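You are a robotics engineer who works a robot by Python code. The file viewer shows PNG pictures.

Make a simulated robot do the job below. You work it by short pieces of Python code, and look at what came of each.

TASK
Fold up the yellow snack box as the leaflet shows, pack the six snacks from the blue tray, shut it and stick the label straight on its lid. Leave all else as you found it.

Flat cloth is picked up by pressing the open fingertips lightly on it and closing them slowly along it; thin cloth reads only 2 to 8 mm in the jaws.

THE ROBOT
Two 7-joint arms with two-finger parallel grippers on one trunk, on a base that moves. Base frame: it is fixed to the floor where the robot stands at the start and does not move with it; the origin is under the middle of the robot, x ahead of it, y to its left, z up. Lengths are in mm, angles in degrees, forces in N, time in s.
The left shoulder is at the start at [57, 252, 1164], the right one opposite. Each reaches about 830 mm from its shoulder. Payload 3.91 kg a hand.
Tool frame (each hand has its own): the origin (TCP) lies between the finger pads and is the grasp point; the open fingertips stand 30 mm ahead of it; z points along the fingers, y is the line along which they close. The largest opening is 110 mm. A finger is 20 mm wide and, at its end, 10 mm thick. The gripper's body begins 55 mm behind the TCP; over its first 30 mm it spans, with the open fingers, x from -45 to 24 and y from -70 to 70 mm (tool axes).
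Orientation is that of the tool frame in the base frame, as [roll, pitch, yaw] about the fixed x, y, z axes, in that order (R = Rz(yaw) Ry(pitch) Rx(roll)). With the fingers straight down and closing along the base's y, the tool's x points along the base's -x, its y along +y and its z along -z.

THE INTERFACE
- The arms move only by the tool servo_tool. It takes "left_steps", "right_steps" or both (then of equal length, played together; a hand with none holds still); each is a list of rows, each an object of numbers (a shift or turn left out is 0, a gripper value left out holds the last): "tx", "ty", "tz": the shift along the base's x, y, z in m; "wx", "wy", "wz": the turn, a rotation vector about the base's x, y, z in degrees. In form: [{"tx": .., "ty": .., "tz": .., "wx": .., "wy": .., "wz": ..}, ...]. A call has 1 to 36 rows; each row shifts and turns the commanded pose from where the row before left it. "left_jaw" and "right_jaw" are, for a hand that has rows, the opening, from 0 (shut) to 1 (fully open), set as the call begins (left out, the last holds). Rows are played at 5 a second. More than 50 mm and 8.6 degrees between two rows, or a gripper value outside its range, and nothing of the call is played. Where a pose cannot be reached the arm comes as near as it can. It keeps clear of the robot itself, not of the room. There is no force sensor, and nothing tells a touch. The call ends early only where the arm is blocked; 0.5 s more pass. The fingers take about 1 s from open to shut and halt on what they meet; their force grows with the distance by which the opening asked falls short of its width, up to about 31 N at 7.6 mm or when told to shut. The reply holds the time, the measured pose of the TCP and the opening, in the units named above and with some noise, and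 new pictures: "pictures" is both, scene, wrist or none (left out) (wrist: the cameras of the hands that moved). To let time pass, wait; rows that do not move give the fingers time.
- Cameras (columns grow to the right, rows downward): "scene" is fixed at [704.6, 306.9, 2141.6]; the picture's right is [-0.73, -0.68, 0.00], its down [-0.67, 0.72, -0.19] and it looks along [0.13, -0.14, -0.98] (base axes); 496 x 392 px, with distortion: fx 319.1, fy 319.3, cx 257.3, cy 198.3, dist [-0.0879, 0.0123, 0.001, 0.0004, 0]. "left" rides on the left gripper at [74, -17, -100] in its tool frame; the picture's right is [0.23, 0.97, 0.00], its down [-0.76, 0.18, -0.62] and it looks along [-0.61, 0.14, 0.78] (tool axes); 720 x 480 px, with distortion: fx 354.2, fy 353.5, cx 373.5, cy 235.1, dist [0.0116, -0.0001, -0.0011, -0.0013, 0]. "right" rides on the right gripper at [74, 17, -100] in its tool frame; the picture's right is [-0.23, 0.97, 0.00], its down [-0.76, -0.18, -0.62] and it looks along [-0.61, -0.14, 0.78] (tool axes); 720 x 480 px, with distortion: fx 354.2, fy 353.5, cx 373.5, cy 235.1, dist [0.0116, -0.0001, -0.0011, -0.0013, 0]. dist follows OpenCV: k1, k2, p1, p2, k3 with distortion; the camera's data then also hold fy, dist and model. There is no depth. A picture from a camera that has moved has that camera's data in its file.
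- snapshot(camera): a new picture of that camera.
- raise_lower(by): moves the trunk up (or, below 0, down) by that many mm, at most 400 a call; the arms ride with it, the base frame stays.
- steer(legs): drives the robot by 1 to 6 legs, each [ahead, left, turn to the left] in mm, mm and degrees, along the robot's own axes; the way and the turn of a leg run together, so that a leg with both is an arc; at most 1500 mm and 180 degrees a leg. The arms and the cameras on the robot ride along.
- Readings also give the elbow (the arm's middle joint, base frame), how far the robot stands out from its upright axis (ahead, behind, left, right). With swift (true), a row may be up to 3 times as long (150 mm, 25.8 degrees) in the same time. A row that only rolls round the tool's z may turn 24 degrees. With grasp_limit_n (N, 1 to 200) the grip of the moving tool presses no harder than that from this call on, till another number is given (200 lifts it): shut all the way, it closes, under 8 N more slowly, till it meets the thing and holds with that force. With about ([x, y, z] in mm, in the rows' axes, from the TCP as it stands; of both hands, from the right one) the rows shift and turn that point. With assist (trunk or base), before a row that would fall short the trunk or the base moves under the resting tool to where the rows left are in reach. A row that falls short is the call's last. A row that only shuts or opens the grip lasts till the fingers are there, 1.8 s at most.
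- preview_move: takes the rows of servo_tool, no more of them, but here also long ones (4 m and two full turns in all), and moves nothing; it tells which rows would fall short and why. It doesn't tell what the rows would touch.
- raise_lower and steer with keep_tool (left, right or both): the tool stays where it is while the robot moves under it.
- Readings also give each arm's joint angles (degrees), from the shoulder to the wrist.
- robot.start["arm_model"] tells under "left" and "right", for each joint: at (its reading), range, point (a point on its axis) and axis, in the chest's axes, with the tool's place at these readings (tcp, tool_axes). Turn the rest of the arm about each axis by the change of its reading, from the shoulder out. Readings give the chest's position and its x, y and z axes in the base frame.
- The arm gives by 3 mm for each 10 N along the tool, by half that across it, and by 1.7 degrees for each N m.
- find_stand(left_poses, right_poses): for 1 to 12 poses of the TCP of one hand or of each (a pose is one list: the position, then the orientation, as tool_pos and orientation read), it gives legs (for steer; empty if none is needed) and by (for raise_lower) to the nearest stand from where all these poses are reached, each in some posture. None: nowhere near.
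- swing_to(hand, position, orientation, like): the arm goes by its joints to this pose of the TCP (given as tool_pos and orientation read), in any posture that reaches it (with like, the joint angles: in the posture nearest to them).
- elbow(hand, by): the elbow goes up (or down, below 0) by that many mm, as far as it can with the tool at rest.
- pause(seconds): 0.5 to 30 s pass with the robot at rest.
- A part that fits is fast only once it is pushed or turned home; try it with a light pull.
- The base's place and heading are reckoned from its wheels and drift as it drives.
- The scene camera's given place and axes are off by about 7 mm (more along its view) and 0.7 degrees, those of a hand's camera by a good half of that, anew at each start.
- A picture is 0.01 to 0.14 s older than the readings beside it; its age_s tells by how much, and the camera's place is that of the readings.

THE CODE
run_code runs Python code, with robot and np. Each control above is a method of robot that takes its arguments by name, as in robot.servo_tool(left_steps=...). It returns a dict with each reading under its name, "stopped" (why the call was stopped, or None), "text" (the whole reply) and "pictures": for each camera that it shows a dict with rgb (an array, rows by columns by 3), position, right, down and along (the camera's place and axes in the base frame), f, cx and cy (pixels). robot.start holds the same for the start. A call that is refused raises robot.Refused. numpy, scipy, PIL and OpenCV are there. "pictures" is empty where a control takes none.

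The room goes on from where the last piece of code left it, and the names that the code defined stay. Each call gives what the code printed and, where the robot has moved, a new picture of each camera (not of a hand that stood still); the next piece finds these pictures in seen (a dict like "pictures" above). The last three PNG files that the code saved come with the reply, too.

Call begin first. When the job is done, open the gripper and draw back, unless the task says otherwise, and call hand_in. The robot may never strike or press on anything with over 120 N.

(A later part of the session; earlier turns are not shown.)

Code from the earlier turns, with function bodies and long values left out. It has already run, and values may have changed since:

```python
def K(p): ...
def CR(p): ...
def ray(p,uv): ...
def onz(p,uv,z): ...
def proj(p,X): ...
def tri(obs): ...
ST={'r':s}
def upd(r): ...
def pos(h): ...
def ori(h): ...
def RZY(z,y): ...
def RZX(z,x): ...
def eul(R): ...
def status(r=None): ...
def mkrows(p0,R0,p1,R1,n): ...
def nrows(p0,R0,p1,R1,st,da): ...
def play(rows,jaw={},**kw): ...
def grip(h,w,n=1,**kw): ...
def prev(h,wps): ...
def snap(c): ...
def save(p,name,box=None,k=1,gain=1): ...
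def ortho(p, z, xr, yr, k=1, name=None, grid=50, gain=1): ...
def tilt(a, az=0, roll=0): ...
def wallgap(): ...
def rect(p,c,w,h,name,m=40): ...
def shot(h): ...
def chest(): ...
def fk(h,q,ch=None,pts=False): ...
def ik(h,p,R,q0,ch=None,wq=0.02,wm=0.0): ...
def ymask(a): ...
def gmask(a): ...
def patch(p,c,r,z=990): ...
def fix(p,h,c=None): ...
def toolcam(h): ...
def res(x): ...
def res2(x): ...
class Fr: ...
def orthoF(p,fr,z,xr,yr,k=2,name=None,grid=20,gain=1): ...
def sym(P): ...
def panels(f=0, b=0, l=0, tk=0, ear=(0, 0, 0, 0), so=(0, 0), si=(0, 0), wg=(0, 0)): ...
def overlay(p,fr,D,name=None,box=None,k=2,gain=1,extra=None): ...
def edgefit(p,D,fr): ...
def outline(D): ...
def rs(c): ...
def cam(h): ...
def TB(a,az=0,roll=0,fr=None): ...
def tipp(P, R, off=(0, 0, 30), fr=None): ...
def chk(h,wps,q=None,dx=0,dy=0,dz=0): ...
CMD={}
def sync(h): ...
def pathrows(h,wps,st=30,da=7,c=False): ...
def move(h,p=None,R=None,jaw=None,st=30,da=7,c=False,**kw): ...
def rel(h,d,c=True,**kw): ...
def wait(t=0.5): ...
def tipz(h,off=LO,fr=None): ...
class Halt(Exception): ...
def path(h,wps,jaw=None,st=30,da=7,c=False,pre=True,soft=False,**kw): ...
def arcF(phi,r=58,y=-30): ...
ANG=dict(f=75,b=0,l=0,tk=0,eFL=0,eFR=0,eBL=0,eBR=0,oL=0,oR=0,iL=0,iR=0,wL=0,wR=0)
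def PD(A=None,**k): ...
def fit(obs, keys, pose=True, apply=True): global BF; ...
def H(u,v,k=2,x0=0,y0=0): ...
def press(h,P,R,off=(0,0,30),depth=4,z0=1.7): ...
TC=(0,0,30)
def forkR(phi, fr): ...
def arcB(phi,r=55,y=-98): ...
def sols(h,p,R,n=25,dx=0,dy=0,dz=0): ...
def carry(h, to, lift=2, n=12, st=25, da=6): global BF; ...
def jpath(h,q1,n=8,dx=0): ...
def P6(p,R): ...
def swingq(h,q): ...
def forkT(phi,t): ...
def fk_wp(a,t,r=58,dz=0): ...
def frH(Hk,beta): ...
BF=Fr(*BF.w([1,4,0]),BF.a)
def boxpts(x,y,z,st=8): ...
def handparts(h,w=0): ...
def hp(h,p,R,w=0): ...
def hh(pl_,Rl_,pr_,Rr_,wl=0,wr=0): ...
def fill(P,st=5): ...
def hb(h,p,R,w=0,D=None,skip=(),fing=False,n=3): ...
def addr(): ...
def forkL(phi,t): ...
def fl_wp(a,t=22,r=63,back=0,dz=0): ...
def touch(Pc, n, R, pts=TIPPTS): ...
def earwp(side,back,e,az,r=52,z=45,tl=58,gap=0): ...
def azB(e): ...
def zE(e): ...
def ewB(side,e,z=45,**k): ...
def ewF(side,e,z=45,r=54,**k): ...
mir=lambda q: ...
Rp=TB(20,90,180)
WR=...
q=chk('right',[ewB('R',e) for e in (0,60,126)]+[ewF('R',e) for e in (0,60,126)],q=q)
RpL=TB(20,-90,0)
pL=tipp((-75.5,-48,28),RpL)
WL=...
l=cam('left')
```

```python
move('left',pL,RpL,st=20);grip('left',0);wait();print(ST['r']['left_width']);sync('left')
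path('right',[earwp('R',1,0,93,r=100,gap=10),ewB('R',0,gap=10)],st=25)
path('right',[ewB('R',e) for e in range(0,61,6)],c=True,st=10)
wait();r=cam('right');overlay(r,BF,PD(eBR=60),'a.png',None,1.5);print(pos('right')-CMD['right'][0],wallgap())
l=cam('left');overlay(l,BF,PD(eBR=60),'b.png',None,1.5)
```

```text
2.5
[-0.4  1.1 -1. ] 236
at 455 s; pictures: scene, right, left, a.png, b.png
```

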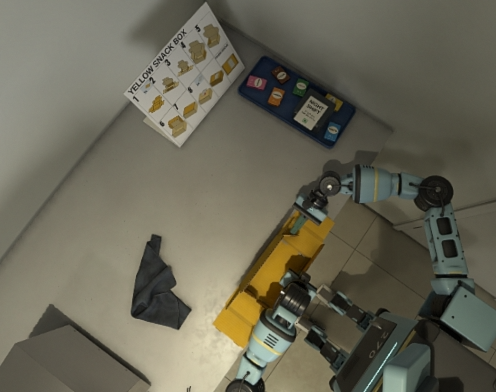

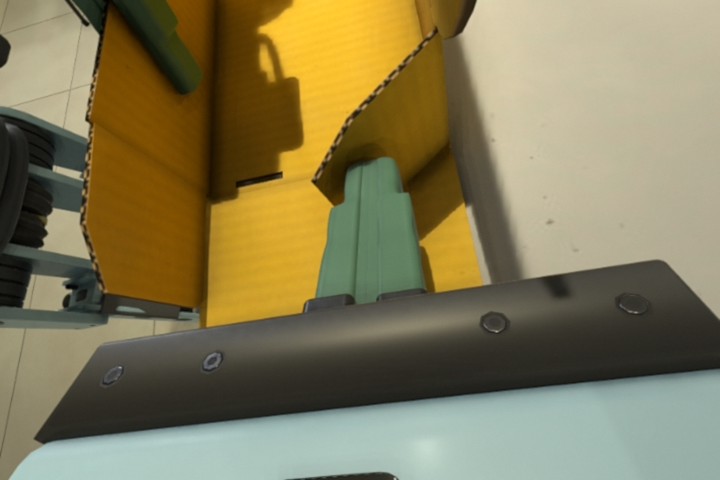

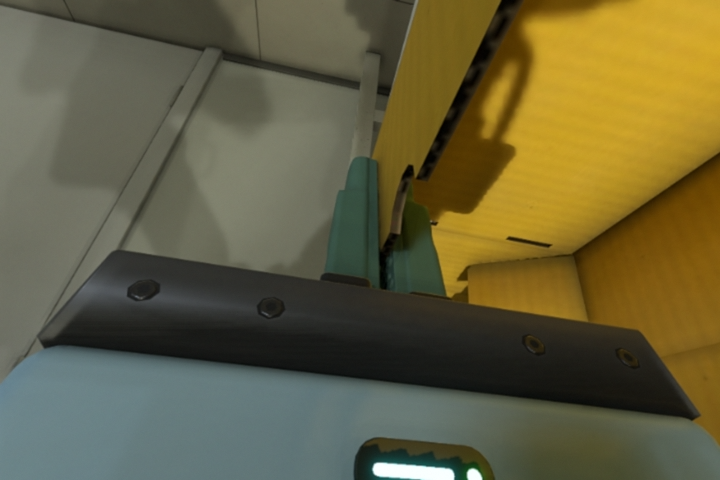

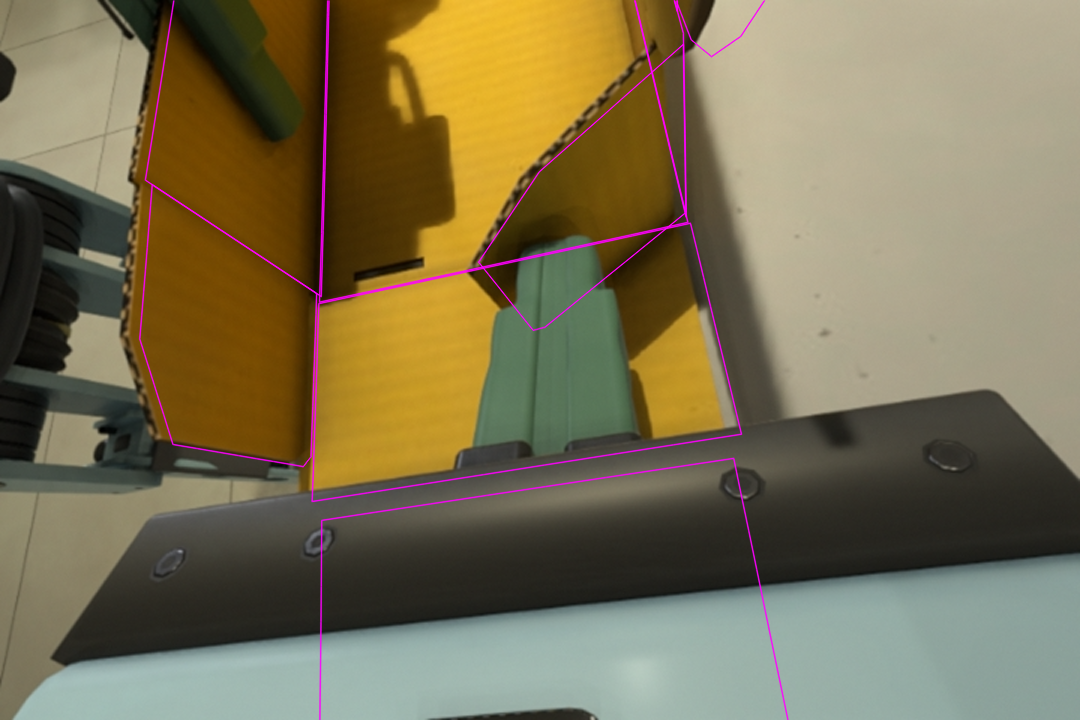

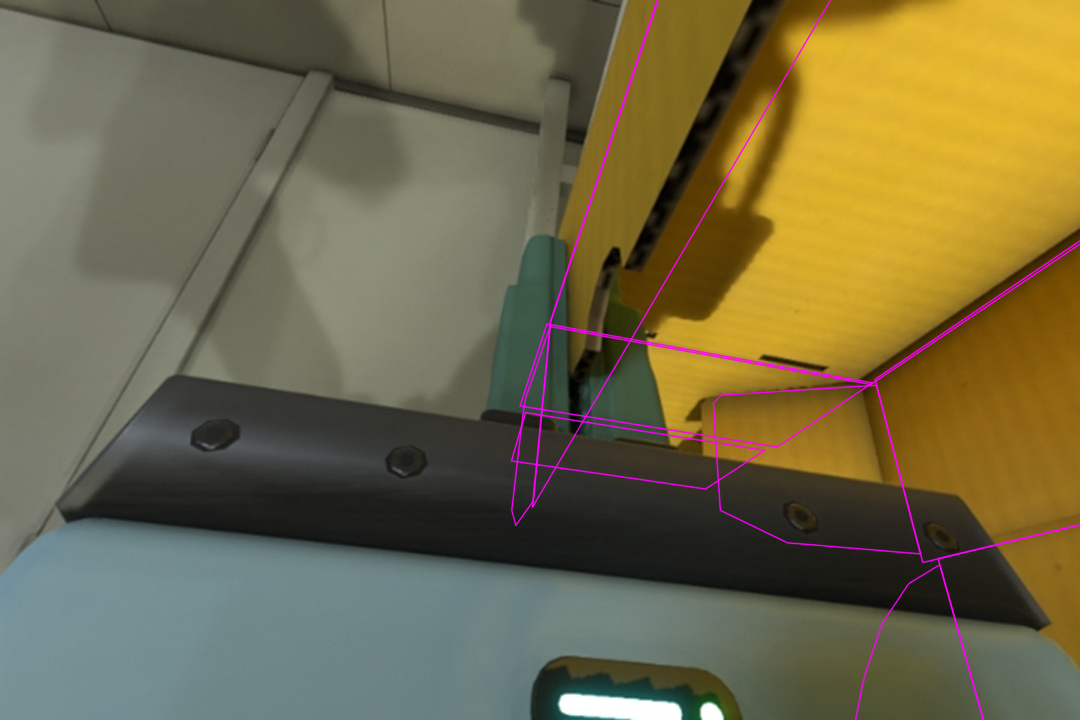

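```python
path('right',[ewB('R',e) for e in list(range(66,127,6))+[128]],c=True,st=10)
wait();r=cam('right');overlay(r,BF,PD(eBR=128),'a.png',None,1.5);print(pos('right')-CMD['right'][0],wallgap())
path('right',[ewB('R',e) for e in range(120,59,-10)],c=True,st=15)
wait();r=cam('right');overlay(r,BF,PD(eBR=90),'b.png',None,1.5)
```

```text
[-0.3  1.1 -0.7] 230
at 462 s; pictures: scene, a.png, b.png
```

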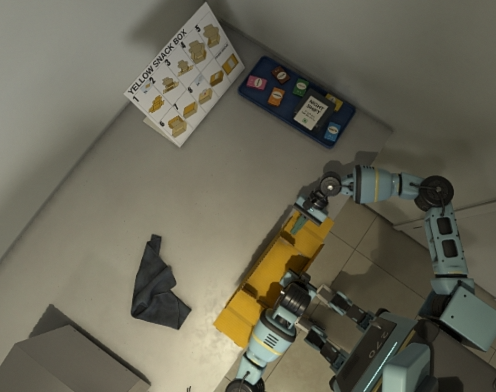

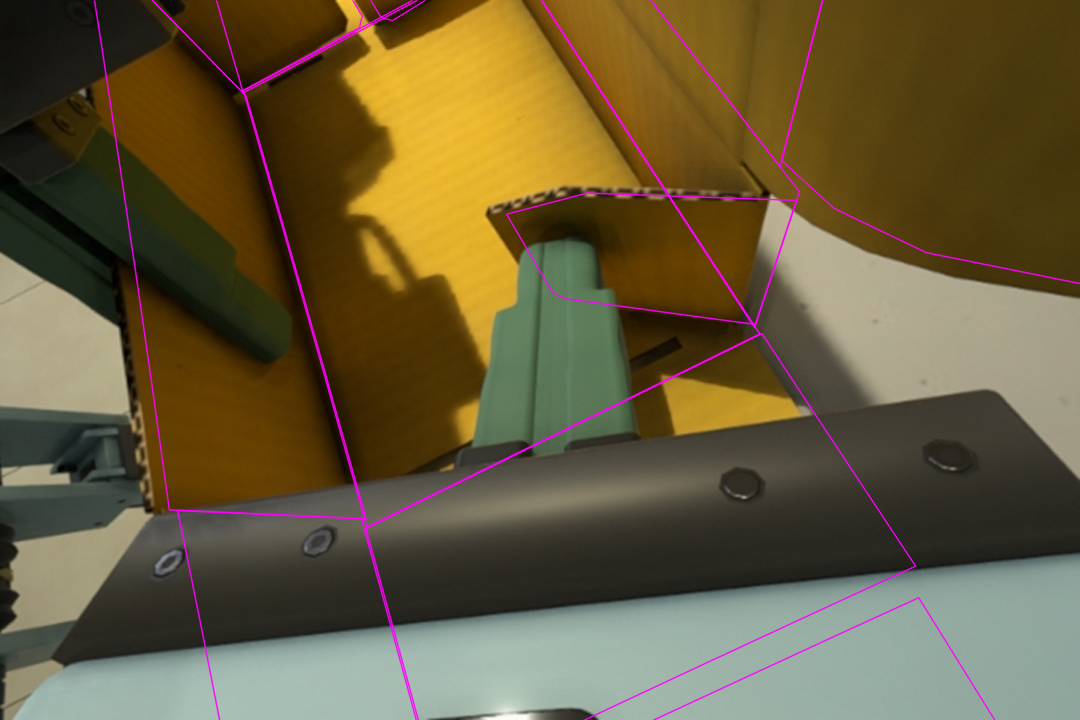

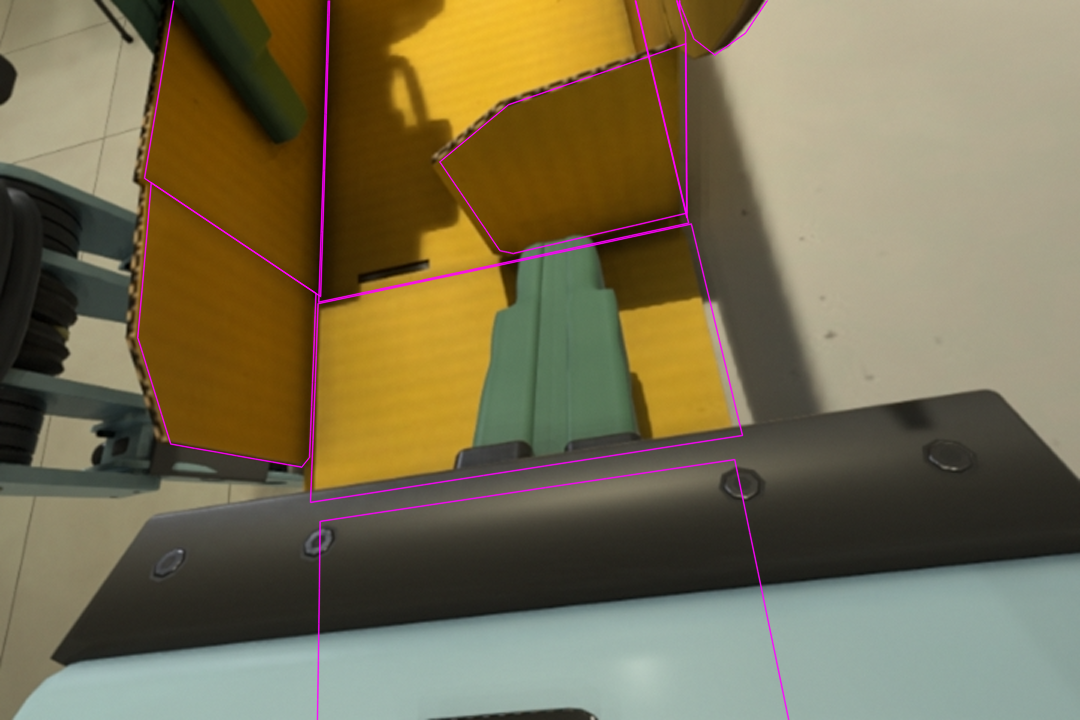

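```python
ANG.update(eBR=90)
p1,R1=ewB('R',60)
W=[(p1+BF.R.apply([0,-60,0]),R1),ewF('R',0,r=105,gap=10),ewF('R',0,gap=10)]
chk('right',W)
for p,R in W: print(hb('right',p,R,0,fing=True))
path('right',W,c=True,st=30);print(wallgap())
path('right',[ewF('R',e) for e in list(range(0,127,6))+[127]],c=True,st=10)
wait();r=cam('right');overlay(r,BF,PD(eFR=130),'a.png',None,1.5);print(pos('right')-CMD['right'][0],wallgap())
path('right',[ewF('R',e) for e in range(120,59,-10)],c=True,st=15)
wait();r=cam('right');overlay(r,BF,PD(eFR=90),'b.png',None,1.5)
```

```text
r [ 80.  59. -80.  83. -40.  66. -84.] err 0.0 0.0 elbow [ 416. -193. 1198.] wrist [ 694.  -68. 1154.]
r [ 65.  79. -71. 111. -42.  57. -82.] err 0.0 0.0 elbow [ 315. -256. 1215.] wrist [ 569.  -92. 1154.]
r [ 61.  74. -66. 116. -50.  53. -72.] err 0.0 0.0 elbow [ 334. -245. 1195.] wrist [ 563.  -42. 1154.]
[(38, 'fing', 'iR'), (42, 'fing', 'oR'), (59, 'body', 'iR')]
[(32, 'fing', 'eFR'), (41, 'fing', 'iR'), (49, 'fing', 'oR')]
[(5, 'fing', 'eFR'), (39, 'fing', 'oR'), (50, 'fing', 'f')]
177
[-0.6  2.1  0.4] 226
at 473 s; pictures: scene, right, a.png, b.png
```

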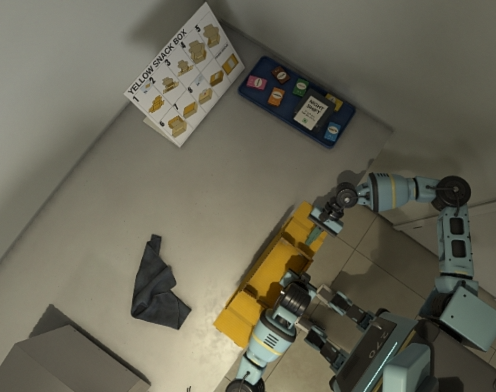

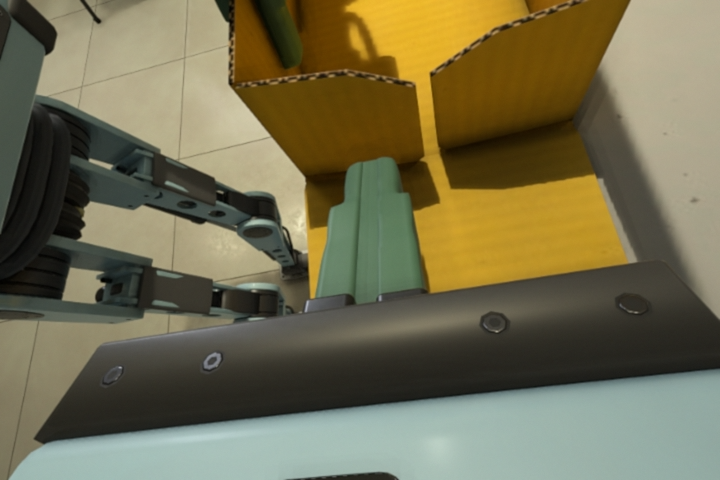

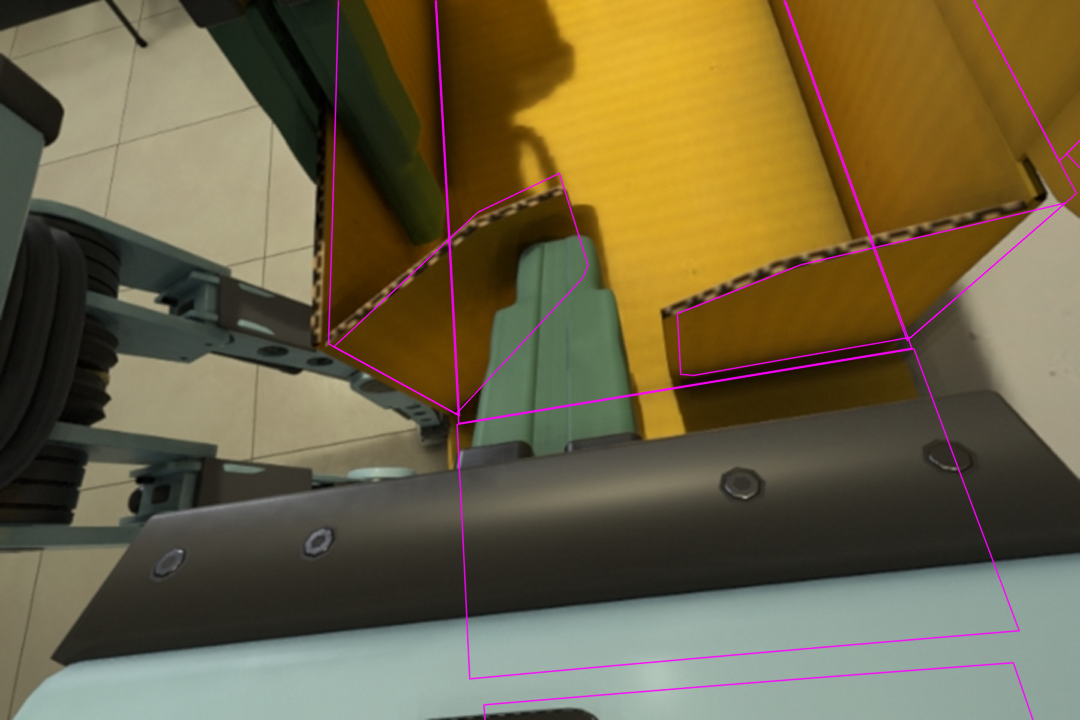

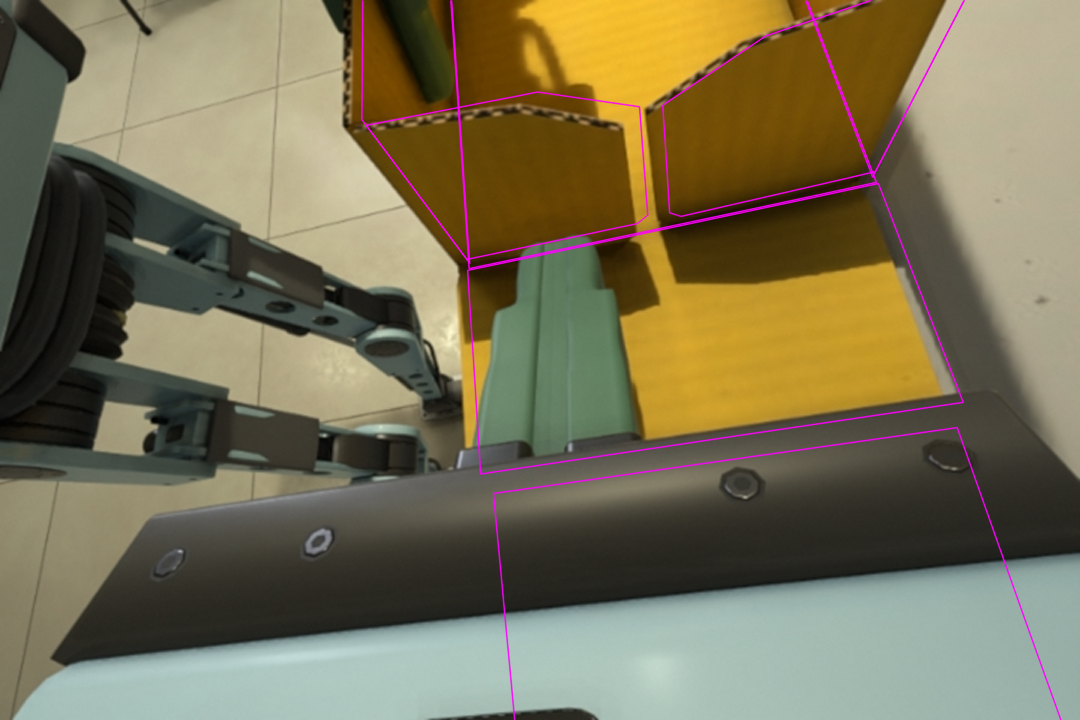

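```python
D=PD(eFR=90)
for k in ('eFR','eBR','oR','iR','base','f'): print(k,D[k].round(1).tolist())
```

```text
eFR [[-74.0, -110.5, 2.0], [-8.0, -110.5, 1.7], [-4.0, -110.5, 5.6], [-3.7, -110.5, 57.6], [-28.6, -110.5, 70.8], [-73.6, -110.5, 74.0]]
eBR [[73.9, -110.5, 2.0], [7.9, -110.5, 0.3], [3.8, -110.5, 4.2], [2.5, -110.5, 56.1], [27.1, -110.5, 69.8], [72.0, -110.5, 74.0]]
oR [[-75.0, -113.5, -1.0], [-75.0, -192.0, -1.0], [75.0, -192.0, -1.0], [75.0, -113.5, -1.0]]
iR [[-71.0, -199.0, -1.0], [-69.0, -274.5, -1.0], [69.0, -274.5, -1.0], [71.0, -199.0, -1.0]]
base [[-74.0, -113.5, 0.0], [74.0, -113.5, 0.0], [74.0, 113.5, 0.0], [-74.0, 113.5, 0.0]]
f [[-74.0, -110.5, -1.0], [-73.6, -110.5, 76.0], [-73.6, 110.5, 76.0], [-74.0, 110.5, -1.0]]
at 473 s; pictures: none, as the robot has not moved
```

```python
ANG.update(eFR=85)
h=lambda u,v:H(u,v,1.5,0,0)
fit([(r,'eFR',5,h(351,127)),(r,'eFR',3,h(622,127)),(r,'eFR',4,h(520,108)),(r,'eBR',3,h(651,110)),(r,'eBR',4,h(752,44)),(r,'oR',0,h(459,270)),(r,'oR',3,h(866,182))],['eFR','eBR'])
print(BF.o,BF.a)
path('right',[ewF('R',e) for e in list(range(70,132,6))+[133]],c=True,st=10)
wait();r=cam('right');overlay(r,BF,PD(eFR=135),'a.png',None,1.5);print(pos('right')-CMD['right'][0],wallgap())
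path('right',[ewF('R',e) for e in range(120,59,-10)],c=True,st=15)
wait();r=cam('right');overlay(r,BF,PD(eFR=90),'b.png',None,1.5)
```

```text
shift [-4.3  0.4  0.2] {'eFR': 84.4, 'eBR': 88.0} res [ 0.2 -0.1  1.1  0.1  0.7 -0.3 -0.4  0.6 -0.6 -0.5 -0.4  0.1 -0.3  0.3]
[615.2 318.1 992.5] 6.54289814311651
[-0.4  0.3 -1.1] 224
at 480 s; pictures: scene, right, a.png, b.png
```

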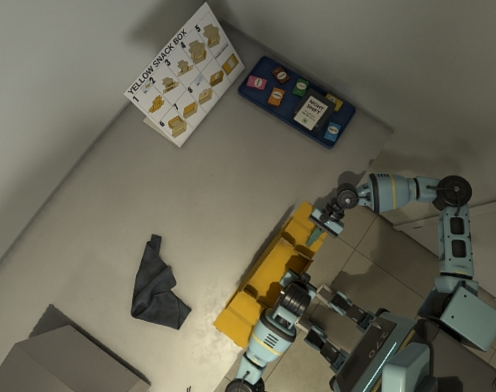

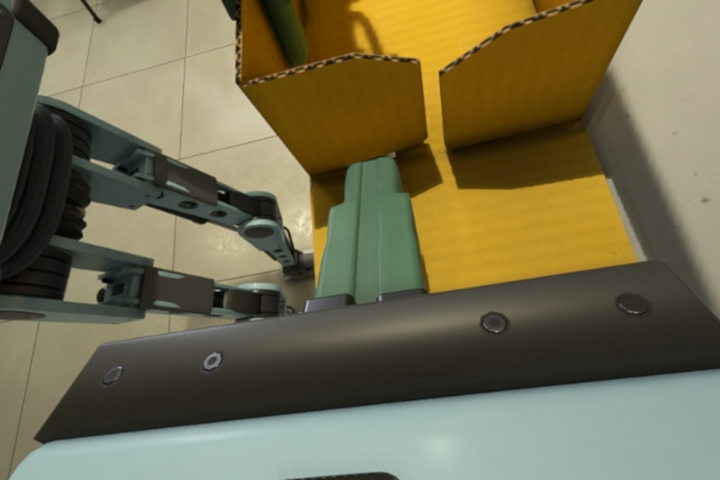

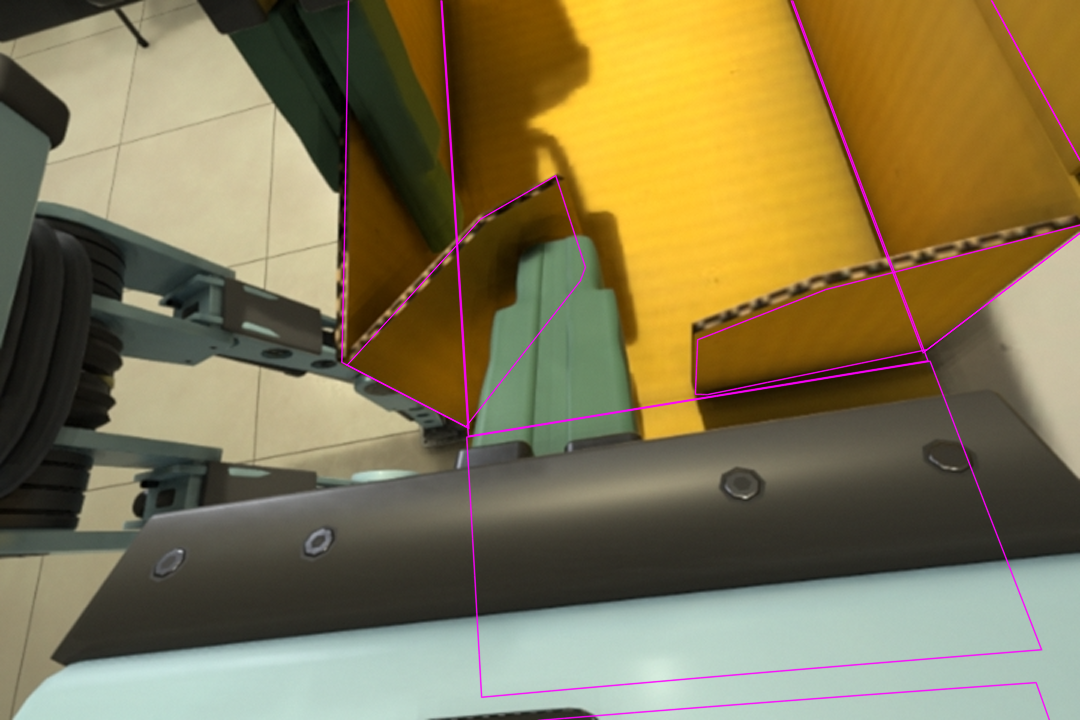

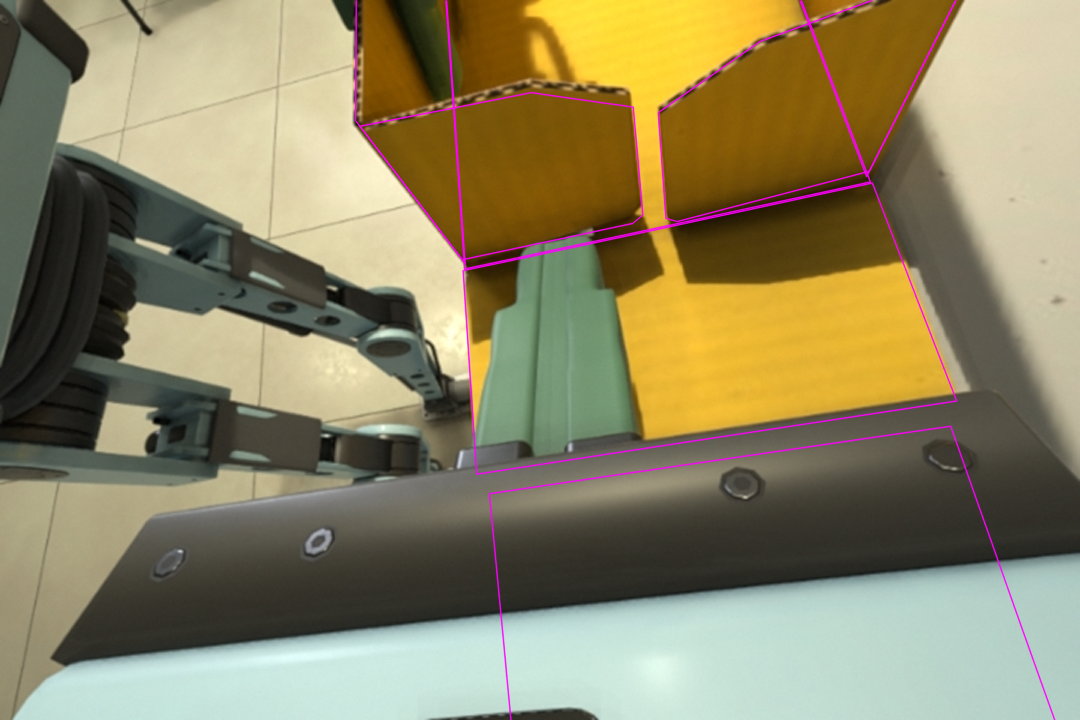

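```python
ANG.update(eFR=93)
R1=TB(75,90,180)
W=[(tipp((0,-200,80),ori('right')),ori('right')),(tipp((45,-215,150),R1),R1)]
chk('right',W)
for p,R in W: print(hb('right',p,R,0,fing=True))
path('right',W,st=30);print(wallgap())
wait();r=cam('right');overlay(r,BF,PD(),'a.png',None,1.5);print(BF.l(r['position']))
```

```text
r [ 82.  66. -80.  94. -41.  64. -78.] err 0.0 0.0 elbow [ 389. -216. 1215.] wrist [ 658.  -66. 1188.]
r [ 78.  59. -69.  78. -27.  75. -84.] err 0.0 0.0 elbow [ 414. -194. 1199.] wrist [ 709. -101. 1199.]
[(73, 'fing', 'iR'), (74, 'fing', 'oR'), (78, 'fing', 'wR')]
[(44, 'fing', 'wR'), (110, 'fing', 'l'), (120, 'body', 'wR')]
214
[  63.3 -322.2  255.8]
at 482 s; pictures: scene, right, a.png
```

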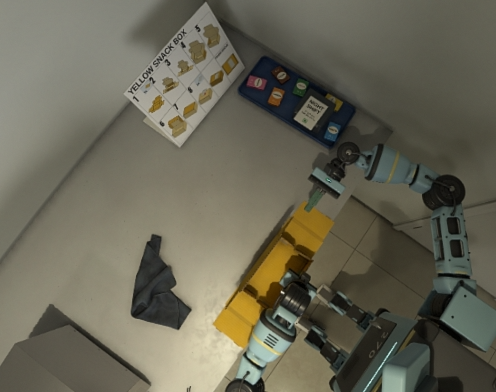

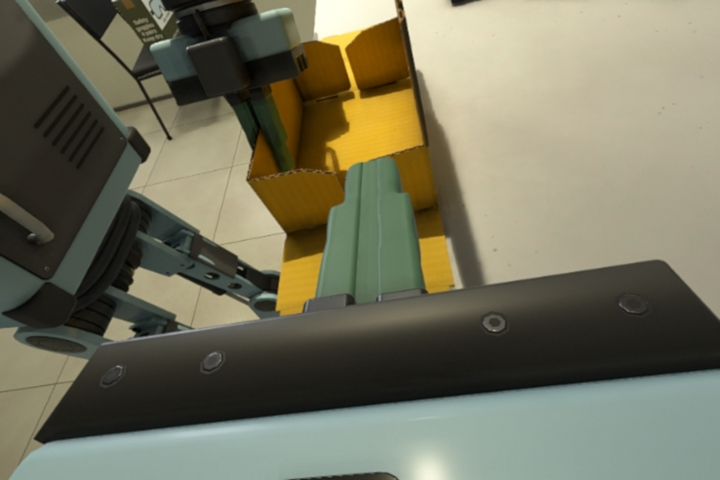

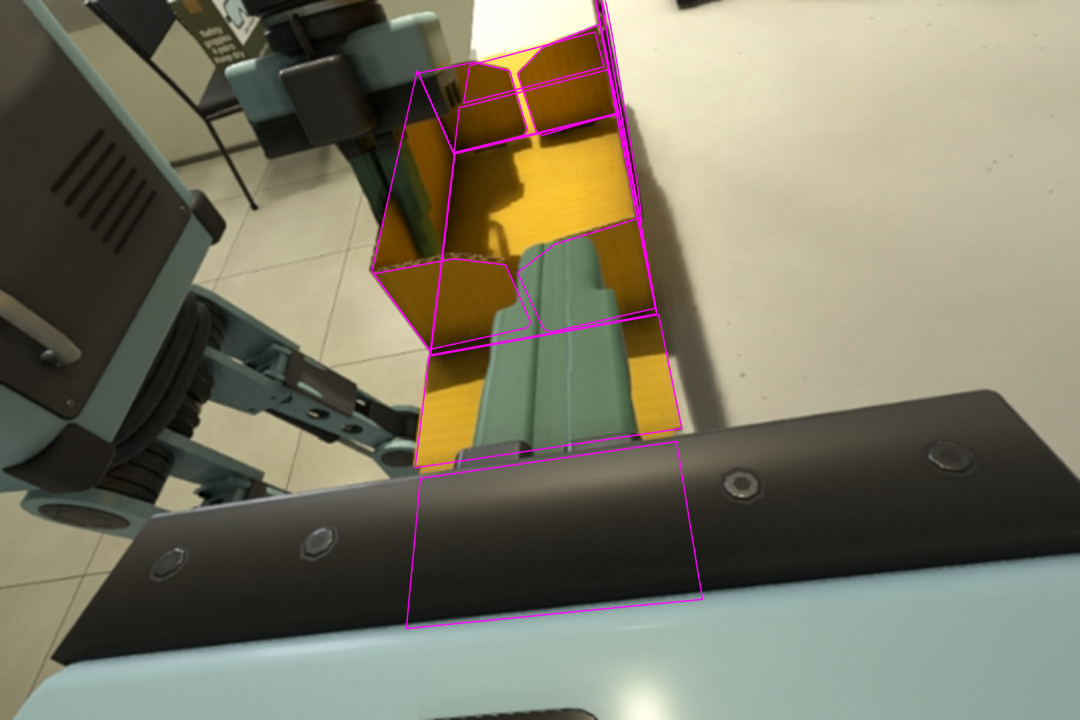

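```python
save(r,'a.png',(340,0,500,300),4,1.3)
overlay(r,BF,PD(),'b.png',(340,0,500,300),4,1.3)
```

```text
at 482 s; pictures: a.png, b.png
```

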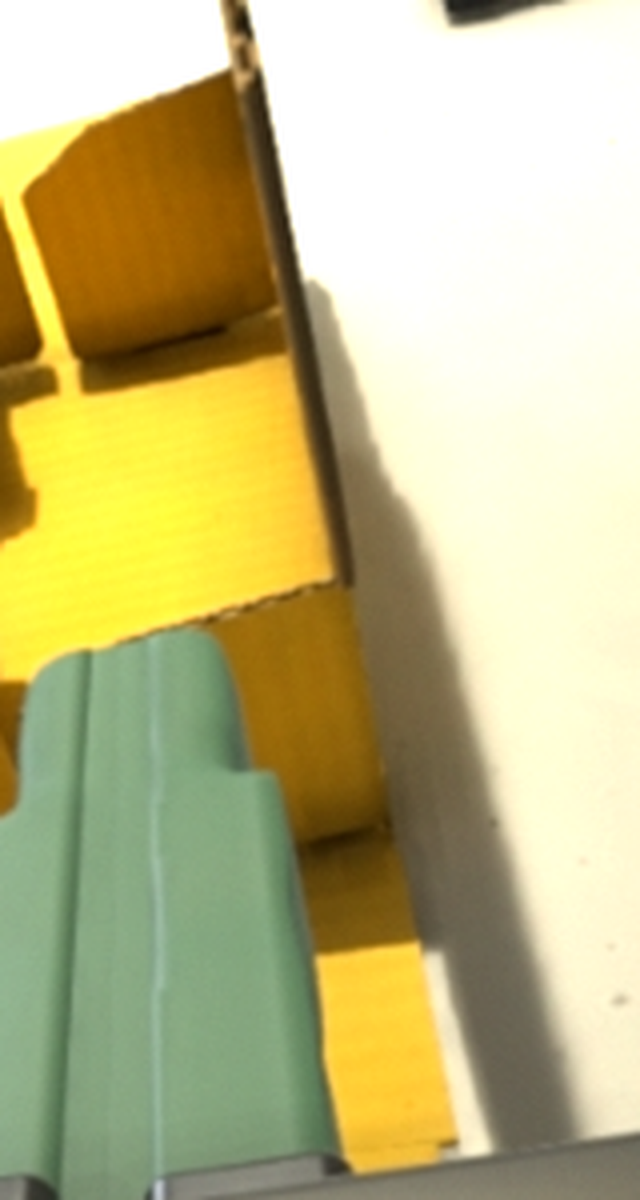

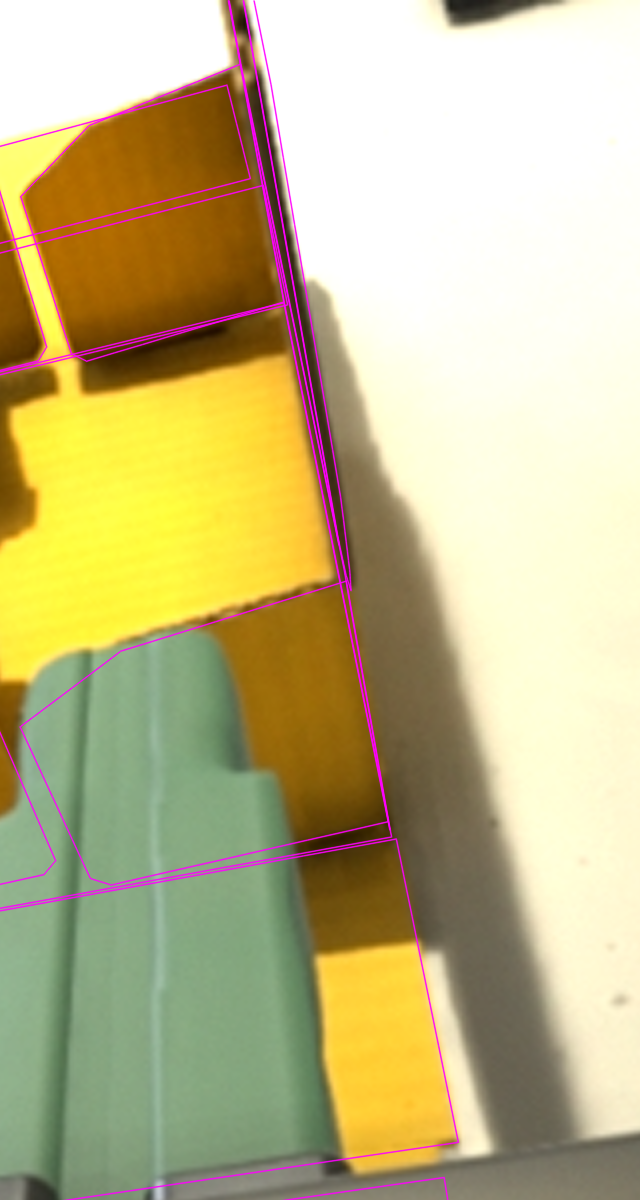

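```python
ANG.update(b=92.2)
print(tipz('left',TC))
RpL=TB(20,-90,0)
grip('left',16);wait();sync('left')
z0=tipz('left',TC)
path('left',[(tipp((-75,z0[1]+25,95),RpL),RpL),(tipp((-75,45+25,95),RpL),RpL),(tipp((-75,45,28),RpL),RpL)],st=25)
grip('left',0);wait();sync('left');print(ST['r']['left_width'],tipz('left',TC))
def bw(b,az=45,tl=62,y=-78,r=96,gap=0):
    a=np.radians(b);n=np.array([-np.sin(a),0,np.cos(a)]);R=TB(tl,az,180)
    return (touch(np.array([74+r*np.cos(a),y,-1+r*np.sin(a)])+n*(1.5+gap),n,R),R)
for az in (30,40,50):
    for b in (92,70,55):
        print(az,b,hb('right',*bw(b,az),0,PD(b=b),n=2),hh(pos('left'),ori('left'),*bw(b,az),3,0))
chk('right',[bw(92,40,gap=25),bw(70,40),bw(55,40)])
```

```text
[-74.7 -48.4  25.6]
2.7 [-73.6  46.5  29.1]
30 92 [(24, 'body', 'eFR'), (27, 'body', 'wR')] (89, 'body', 'body')
30 70 [(20, 'body', 'eBR'), (35, 'body', 'eFR')] (103, 'body', 'body')
30 55 [(10, 'body', 'eBR'), (39, 'body', 'eFR')] (111, 'body', 'body')
40 92 [(12, 'body', 'wR'), (28, 'body', 'eFR')] (105, 'body', 'body')
40 70 [(22, 'body', 'eBR'), (31, 'body', 'wR')] (117, 'body', 'body')
40 55 [(13, 'body', 'eBR'), (44, 'body', 'wR')] (125, 'body', 'body')
50 92 [(2, 'body', 'wR'), (26, 'cam', 'wR')] (121, 'body', 'body')
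50 70 [(16, 'body', 'wR'), (29, 'body', 'eBR')] (132, 'body', 'body')
50 55 [(20, 'body', 'eBR'), (30, 'body', 'wR')] (141, 'body', 'body')
r [  96.   57. -101.  127.   28.  -34. -117.] err 0.1 0.0 elbow [ 430. -185. 1244.] wrist [ 526.  104. 1189.]
r [  98.   51. -102.  113.   37.  -27. -124.] err 0.0 0.0 elbow [ 454. -158. 1250.] wrist [ 591.  111. 1187.]
r [  99.   48. -105.  108.   38.  -23. -125.] err 0.0 0.0 elbow [ 464. -146. 1251.] wrist [ 613.  114. 1177.]
at 487 s; pictures: scene, left
```

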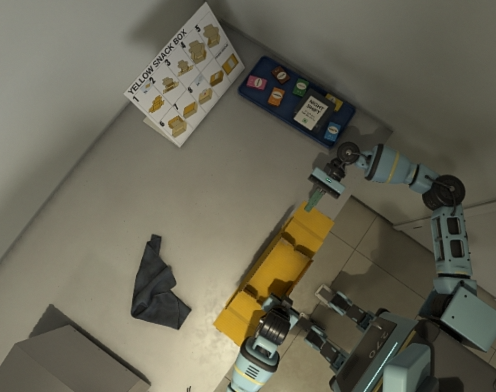

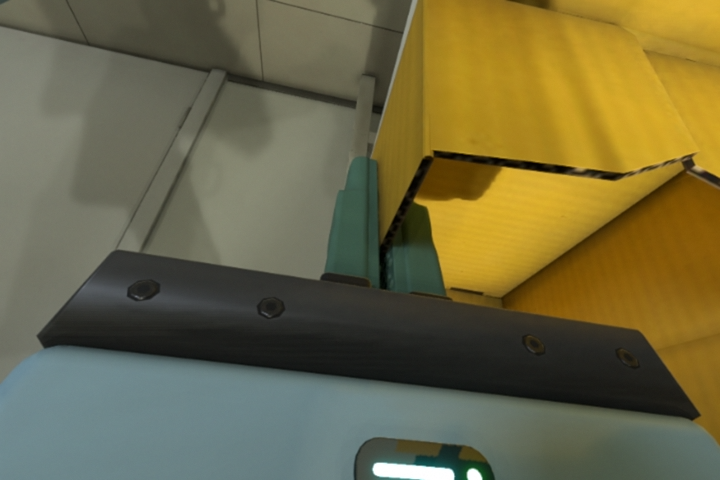

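```python
p0,R0=bw(92,35,gap=25)
W=[(tipp((0,-200,150),ori('right')),ori('right')),(tipp((20,-120,140),TB(66,55,180)),TB(66,55,180)),(p0+[0,0,30],R0),(p0,R0)]
chk('right',W)
for p,R in W: print(hb('right',p,R,0,fing=True,n=2),hh(pos('left'),ori('left'),p,R,3,0))
path('right',W,st=30);wait();r0=cam('right')
path('right',[bw(b,35) for b in (92,88,84,81,78)],c=True,st=8)
path('right',[bw(92,35,gap=25)],c=True,st=10);wait(1);r=cam('right')
overlay(r0,BF,PD(),'a.png',None,1.5);overlay(r,BF,PD(),'b.png',None,1.5);status()
```

```text
r [ 79.  66. -75.  91. -23.  67. -85.] err 0.0 0.0 elbow [ 383. -220. 1213.] wrist [ 664.  -92. 1199.]
r [ 70.  67. -64. 123. -95.  30.  -4.] err 0.1 0.0 elbow [ 372. -224. 1197.] wrist [ 553.   24. 1222.]
r [  58.   49.  -51.  130. -141.   59.   38.] err 0.2 0.0 elbow [ 415. -159. 1121.] wrist [ 515.  116. 1220.]
r [  48.   46.  -45.  129. -145.   58.   32.] err 0.1 0.0 elbow [ 397. -148. 1081.] wrist [ 515.  116. 1190.]
[(63, 'fing', 'wR'), (104, 'body', 'wR')] (237, 'body', 'fing')
[(38, 'fing', 'wR'), (42, 'fing', 'l')] (160, 'body', 'fing')
[(23, 'fing', 'l'), (31, 'fing', 'wR')] (104, 'body', 'body')
[(22, 'body', 'eFR'), (24, 'fing', 'l')] (96, 'body', 'body')
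left [535.7, 365.9, 1050.0] [-179.9, 20.0, 96.5] w 2.7 q [78.6, 26.7, -72.6, 112.3, 79.7, -84.1, -8.4] el [421.4, 712.1, 1162.7]
right [640.2, 226.9, 1100.3] [179.3, -62.1, 42.3] w 0.0 q [47.1, 45.1, -43.5, 129.3, -144.7, 59.2, 31.1] el [397.6, -145.6, 1074.5]
stopped None base [165.7, 306.5, 6.3] chest [149.8, 302.9, 1259.3] t 497.0
at 497 s; pictures: scene, right, a.png, b.png
```

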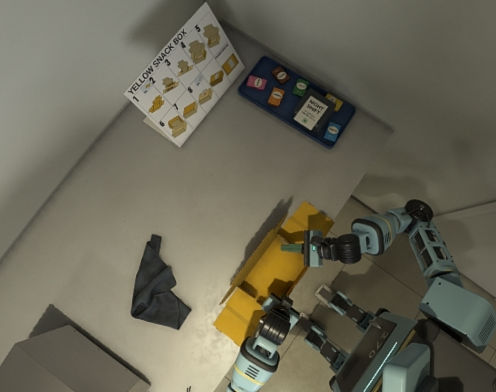

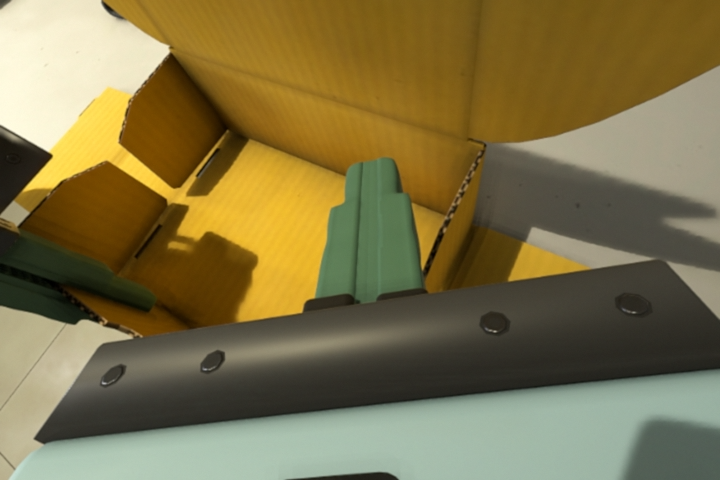

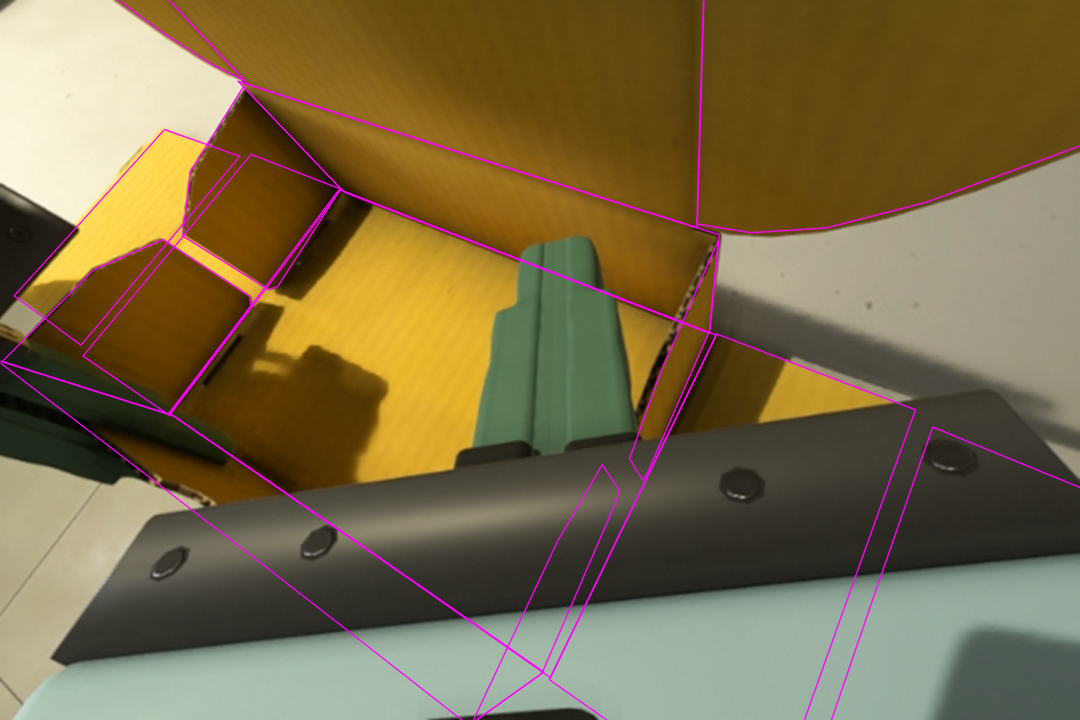

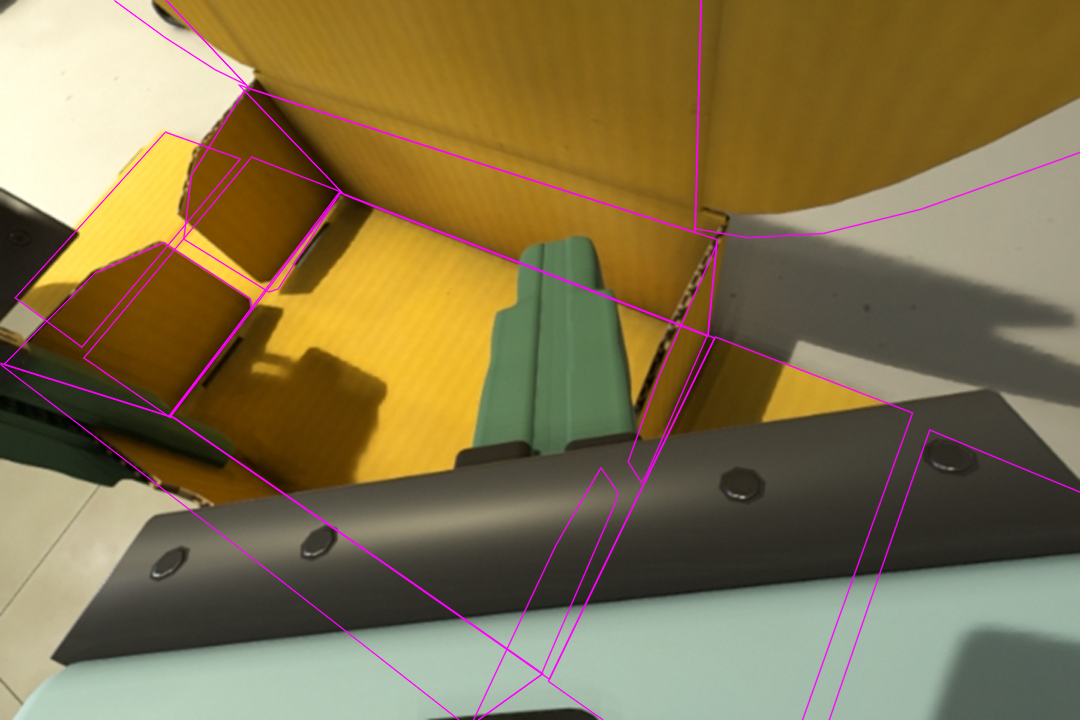

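```python
fit([(r,'b',1,h(728,214)),(r,'b',2,h(255,72)),(r,'eBL',3,h(181,212)),(r,'eBL',1,h(266,283)),(r,'base',2,h(341,192)),(r,'eFL',3,h(163,242)),(r,'wR',3,h(1075,100))][:6],['b'],pose=False)
overlay(r,BF,PD(),'a.png',None,1.5)
s=fix(snap('scene'),'scene'); overlay(s,BF,PD(),'b.png',(190,180,360,360),5)
```

```text
shift [-0. -0. -0.] {'b': 84.9} res [ 0.4 -0.  -0.7 -1.  -1.   0.4  0.5 -1.1 -0.8 -0.1  0.2  0. ]
at 497 s; pictures: a.png, b.png
```

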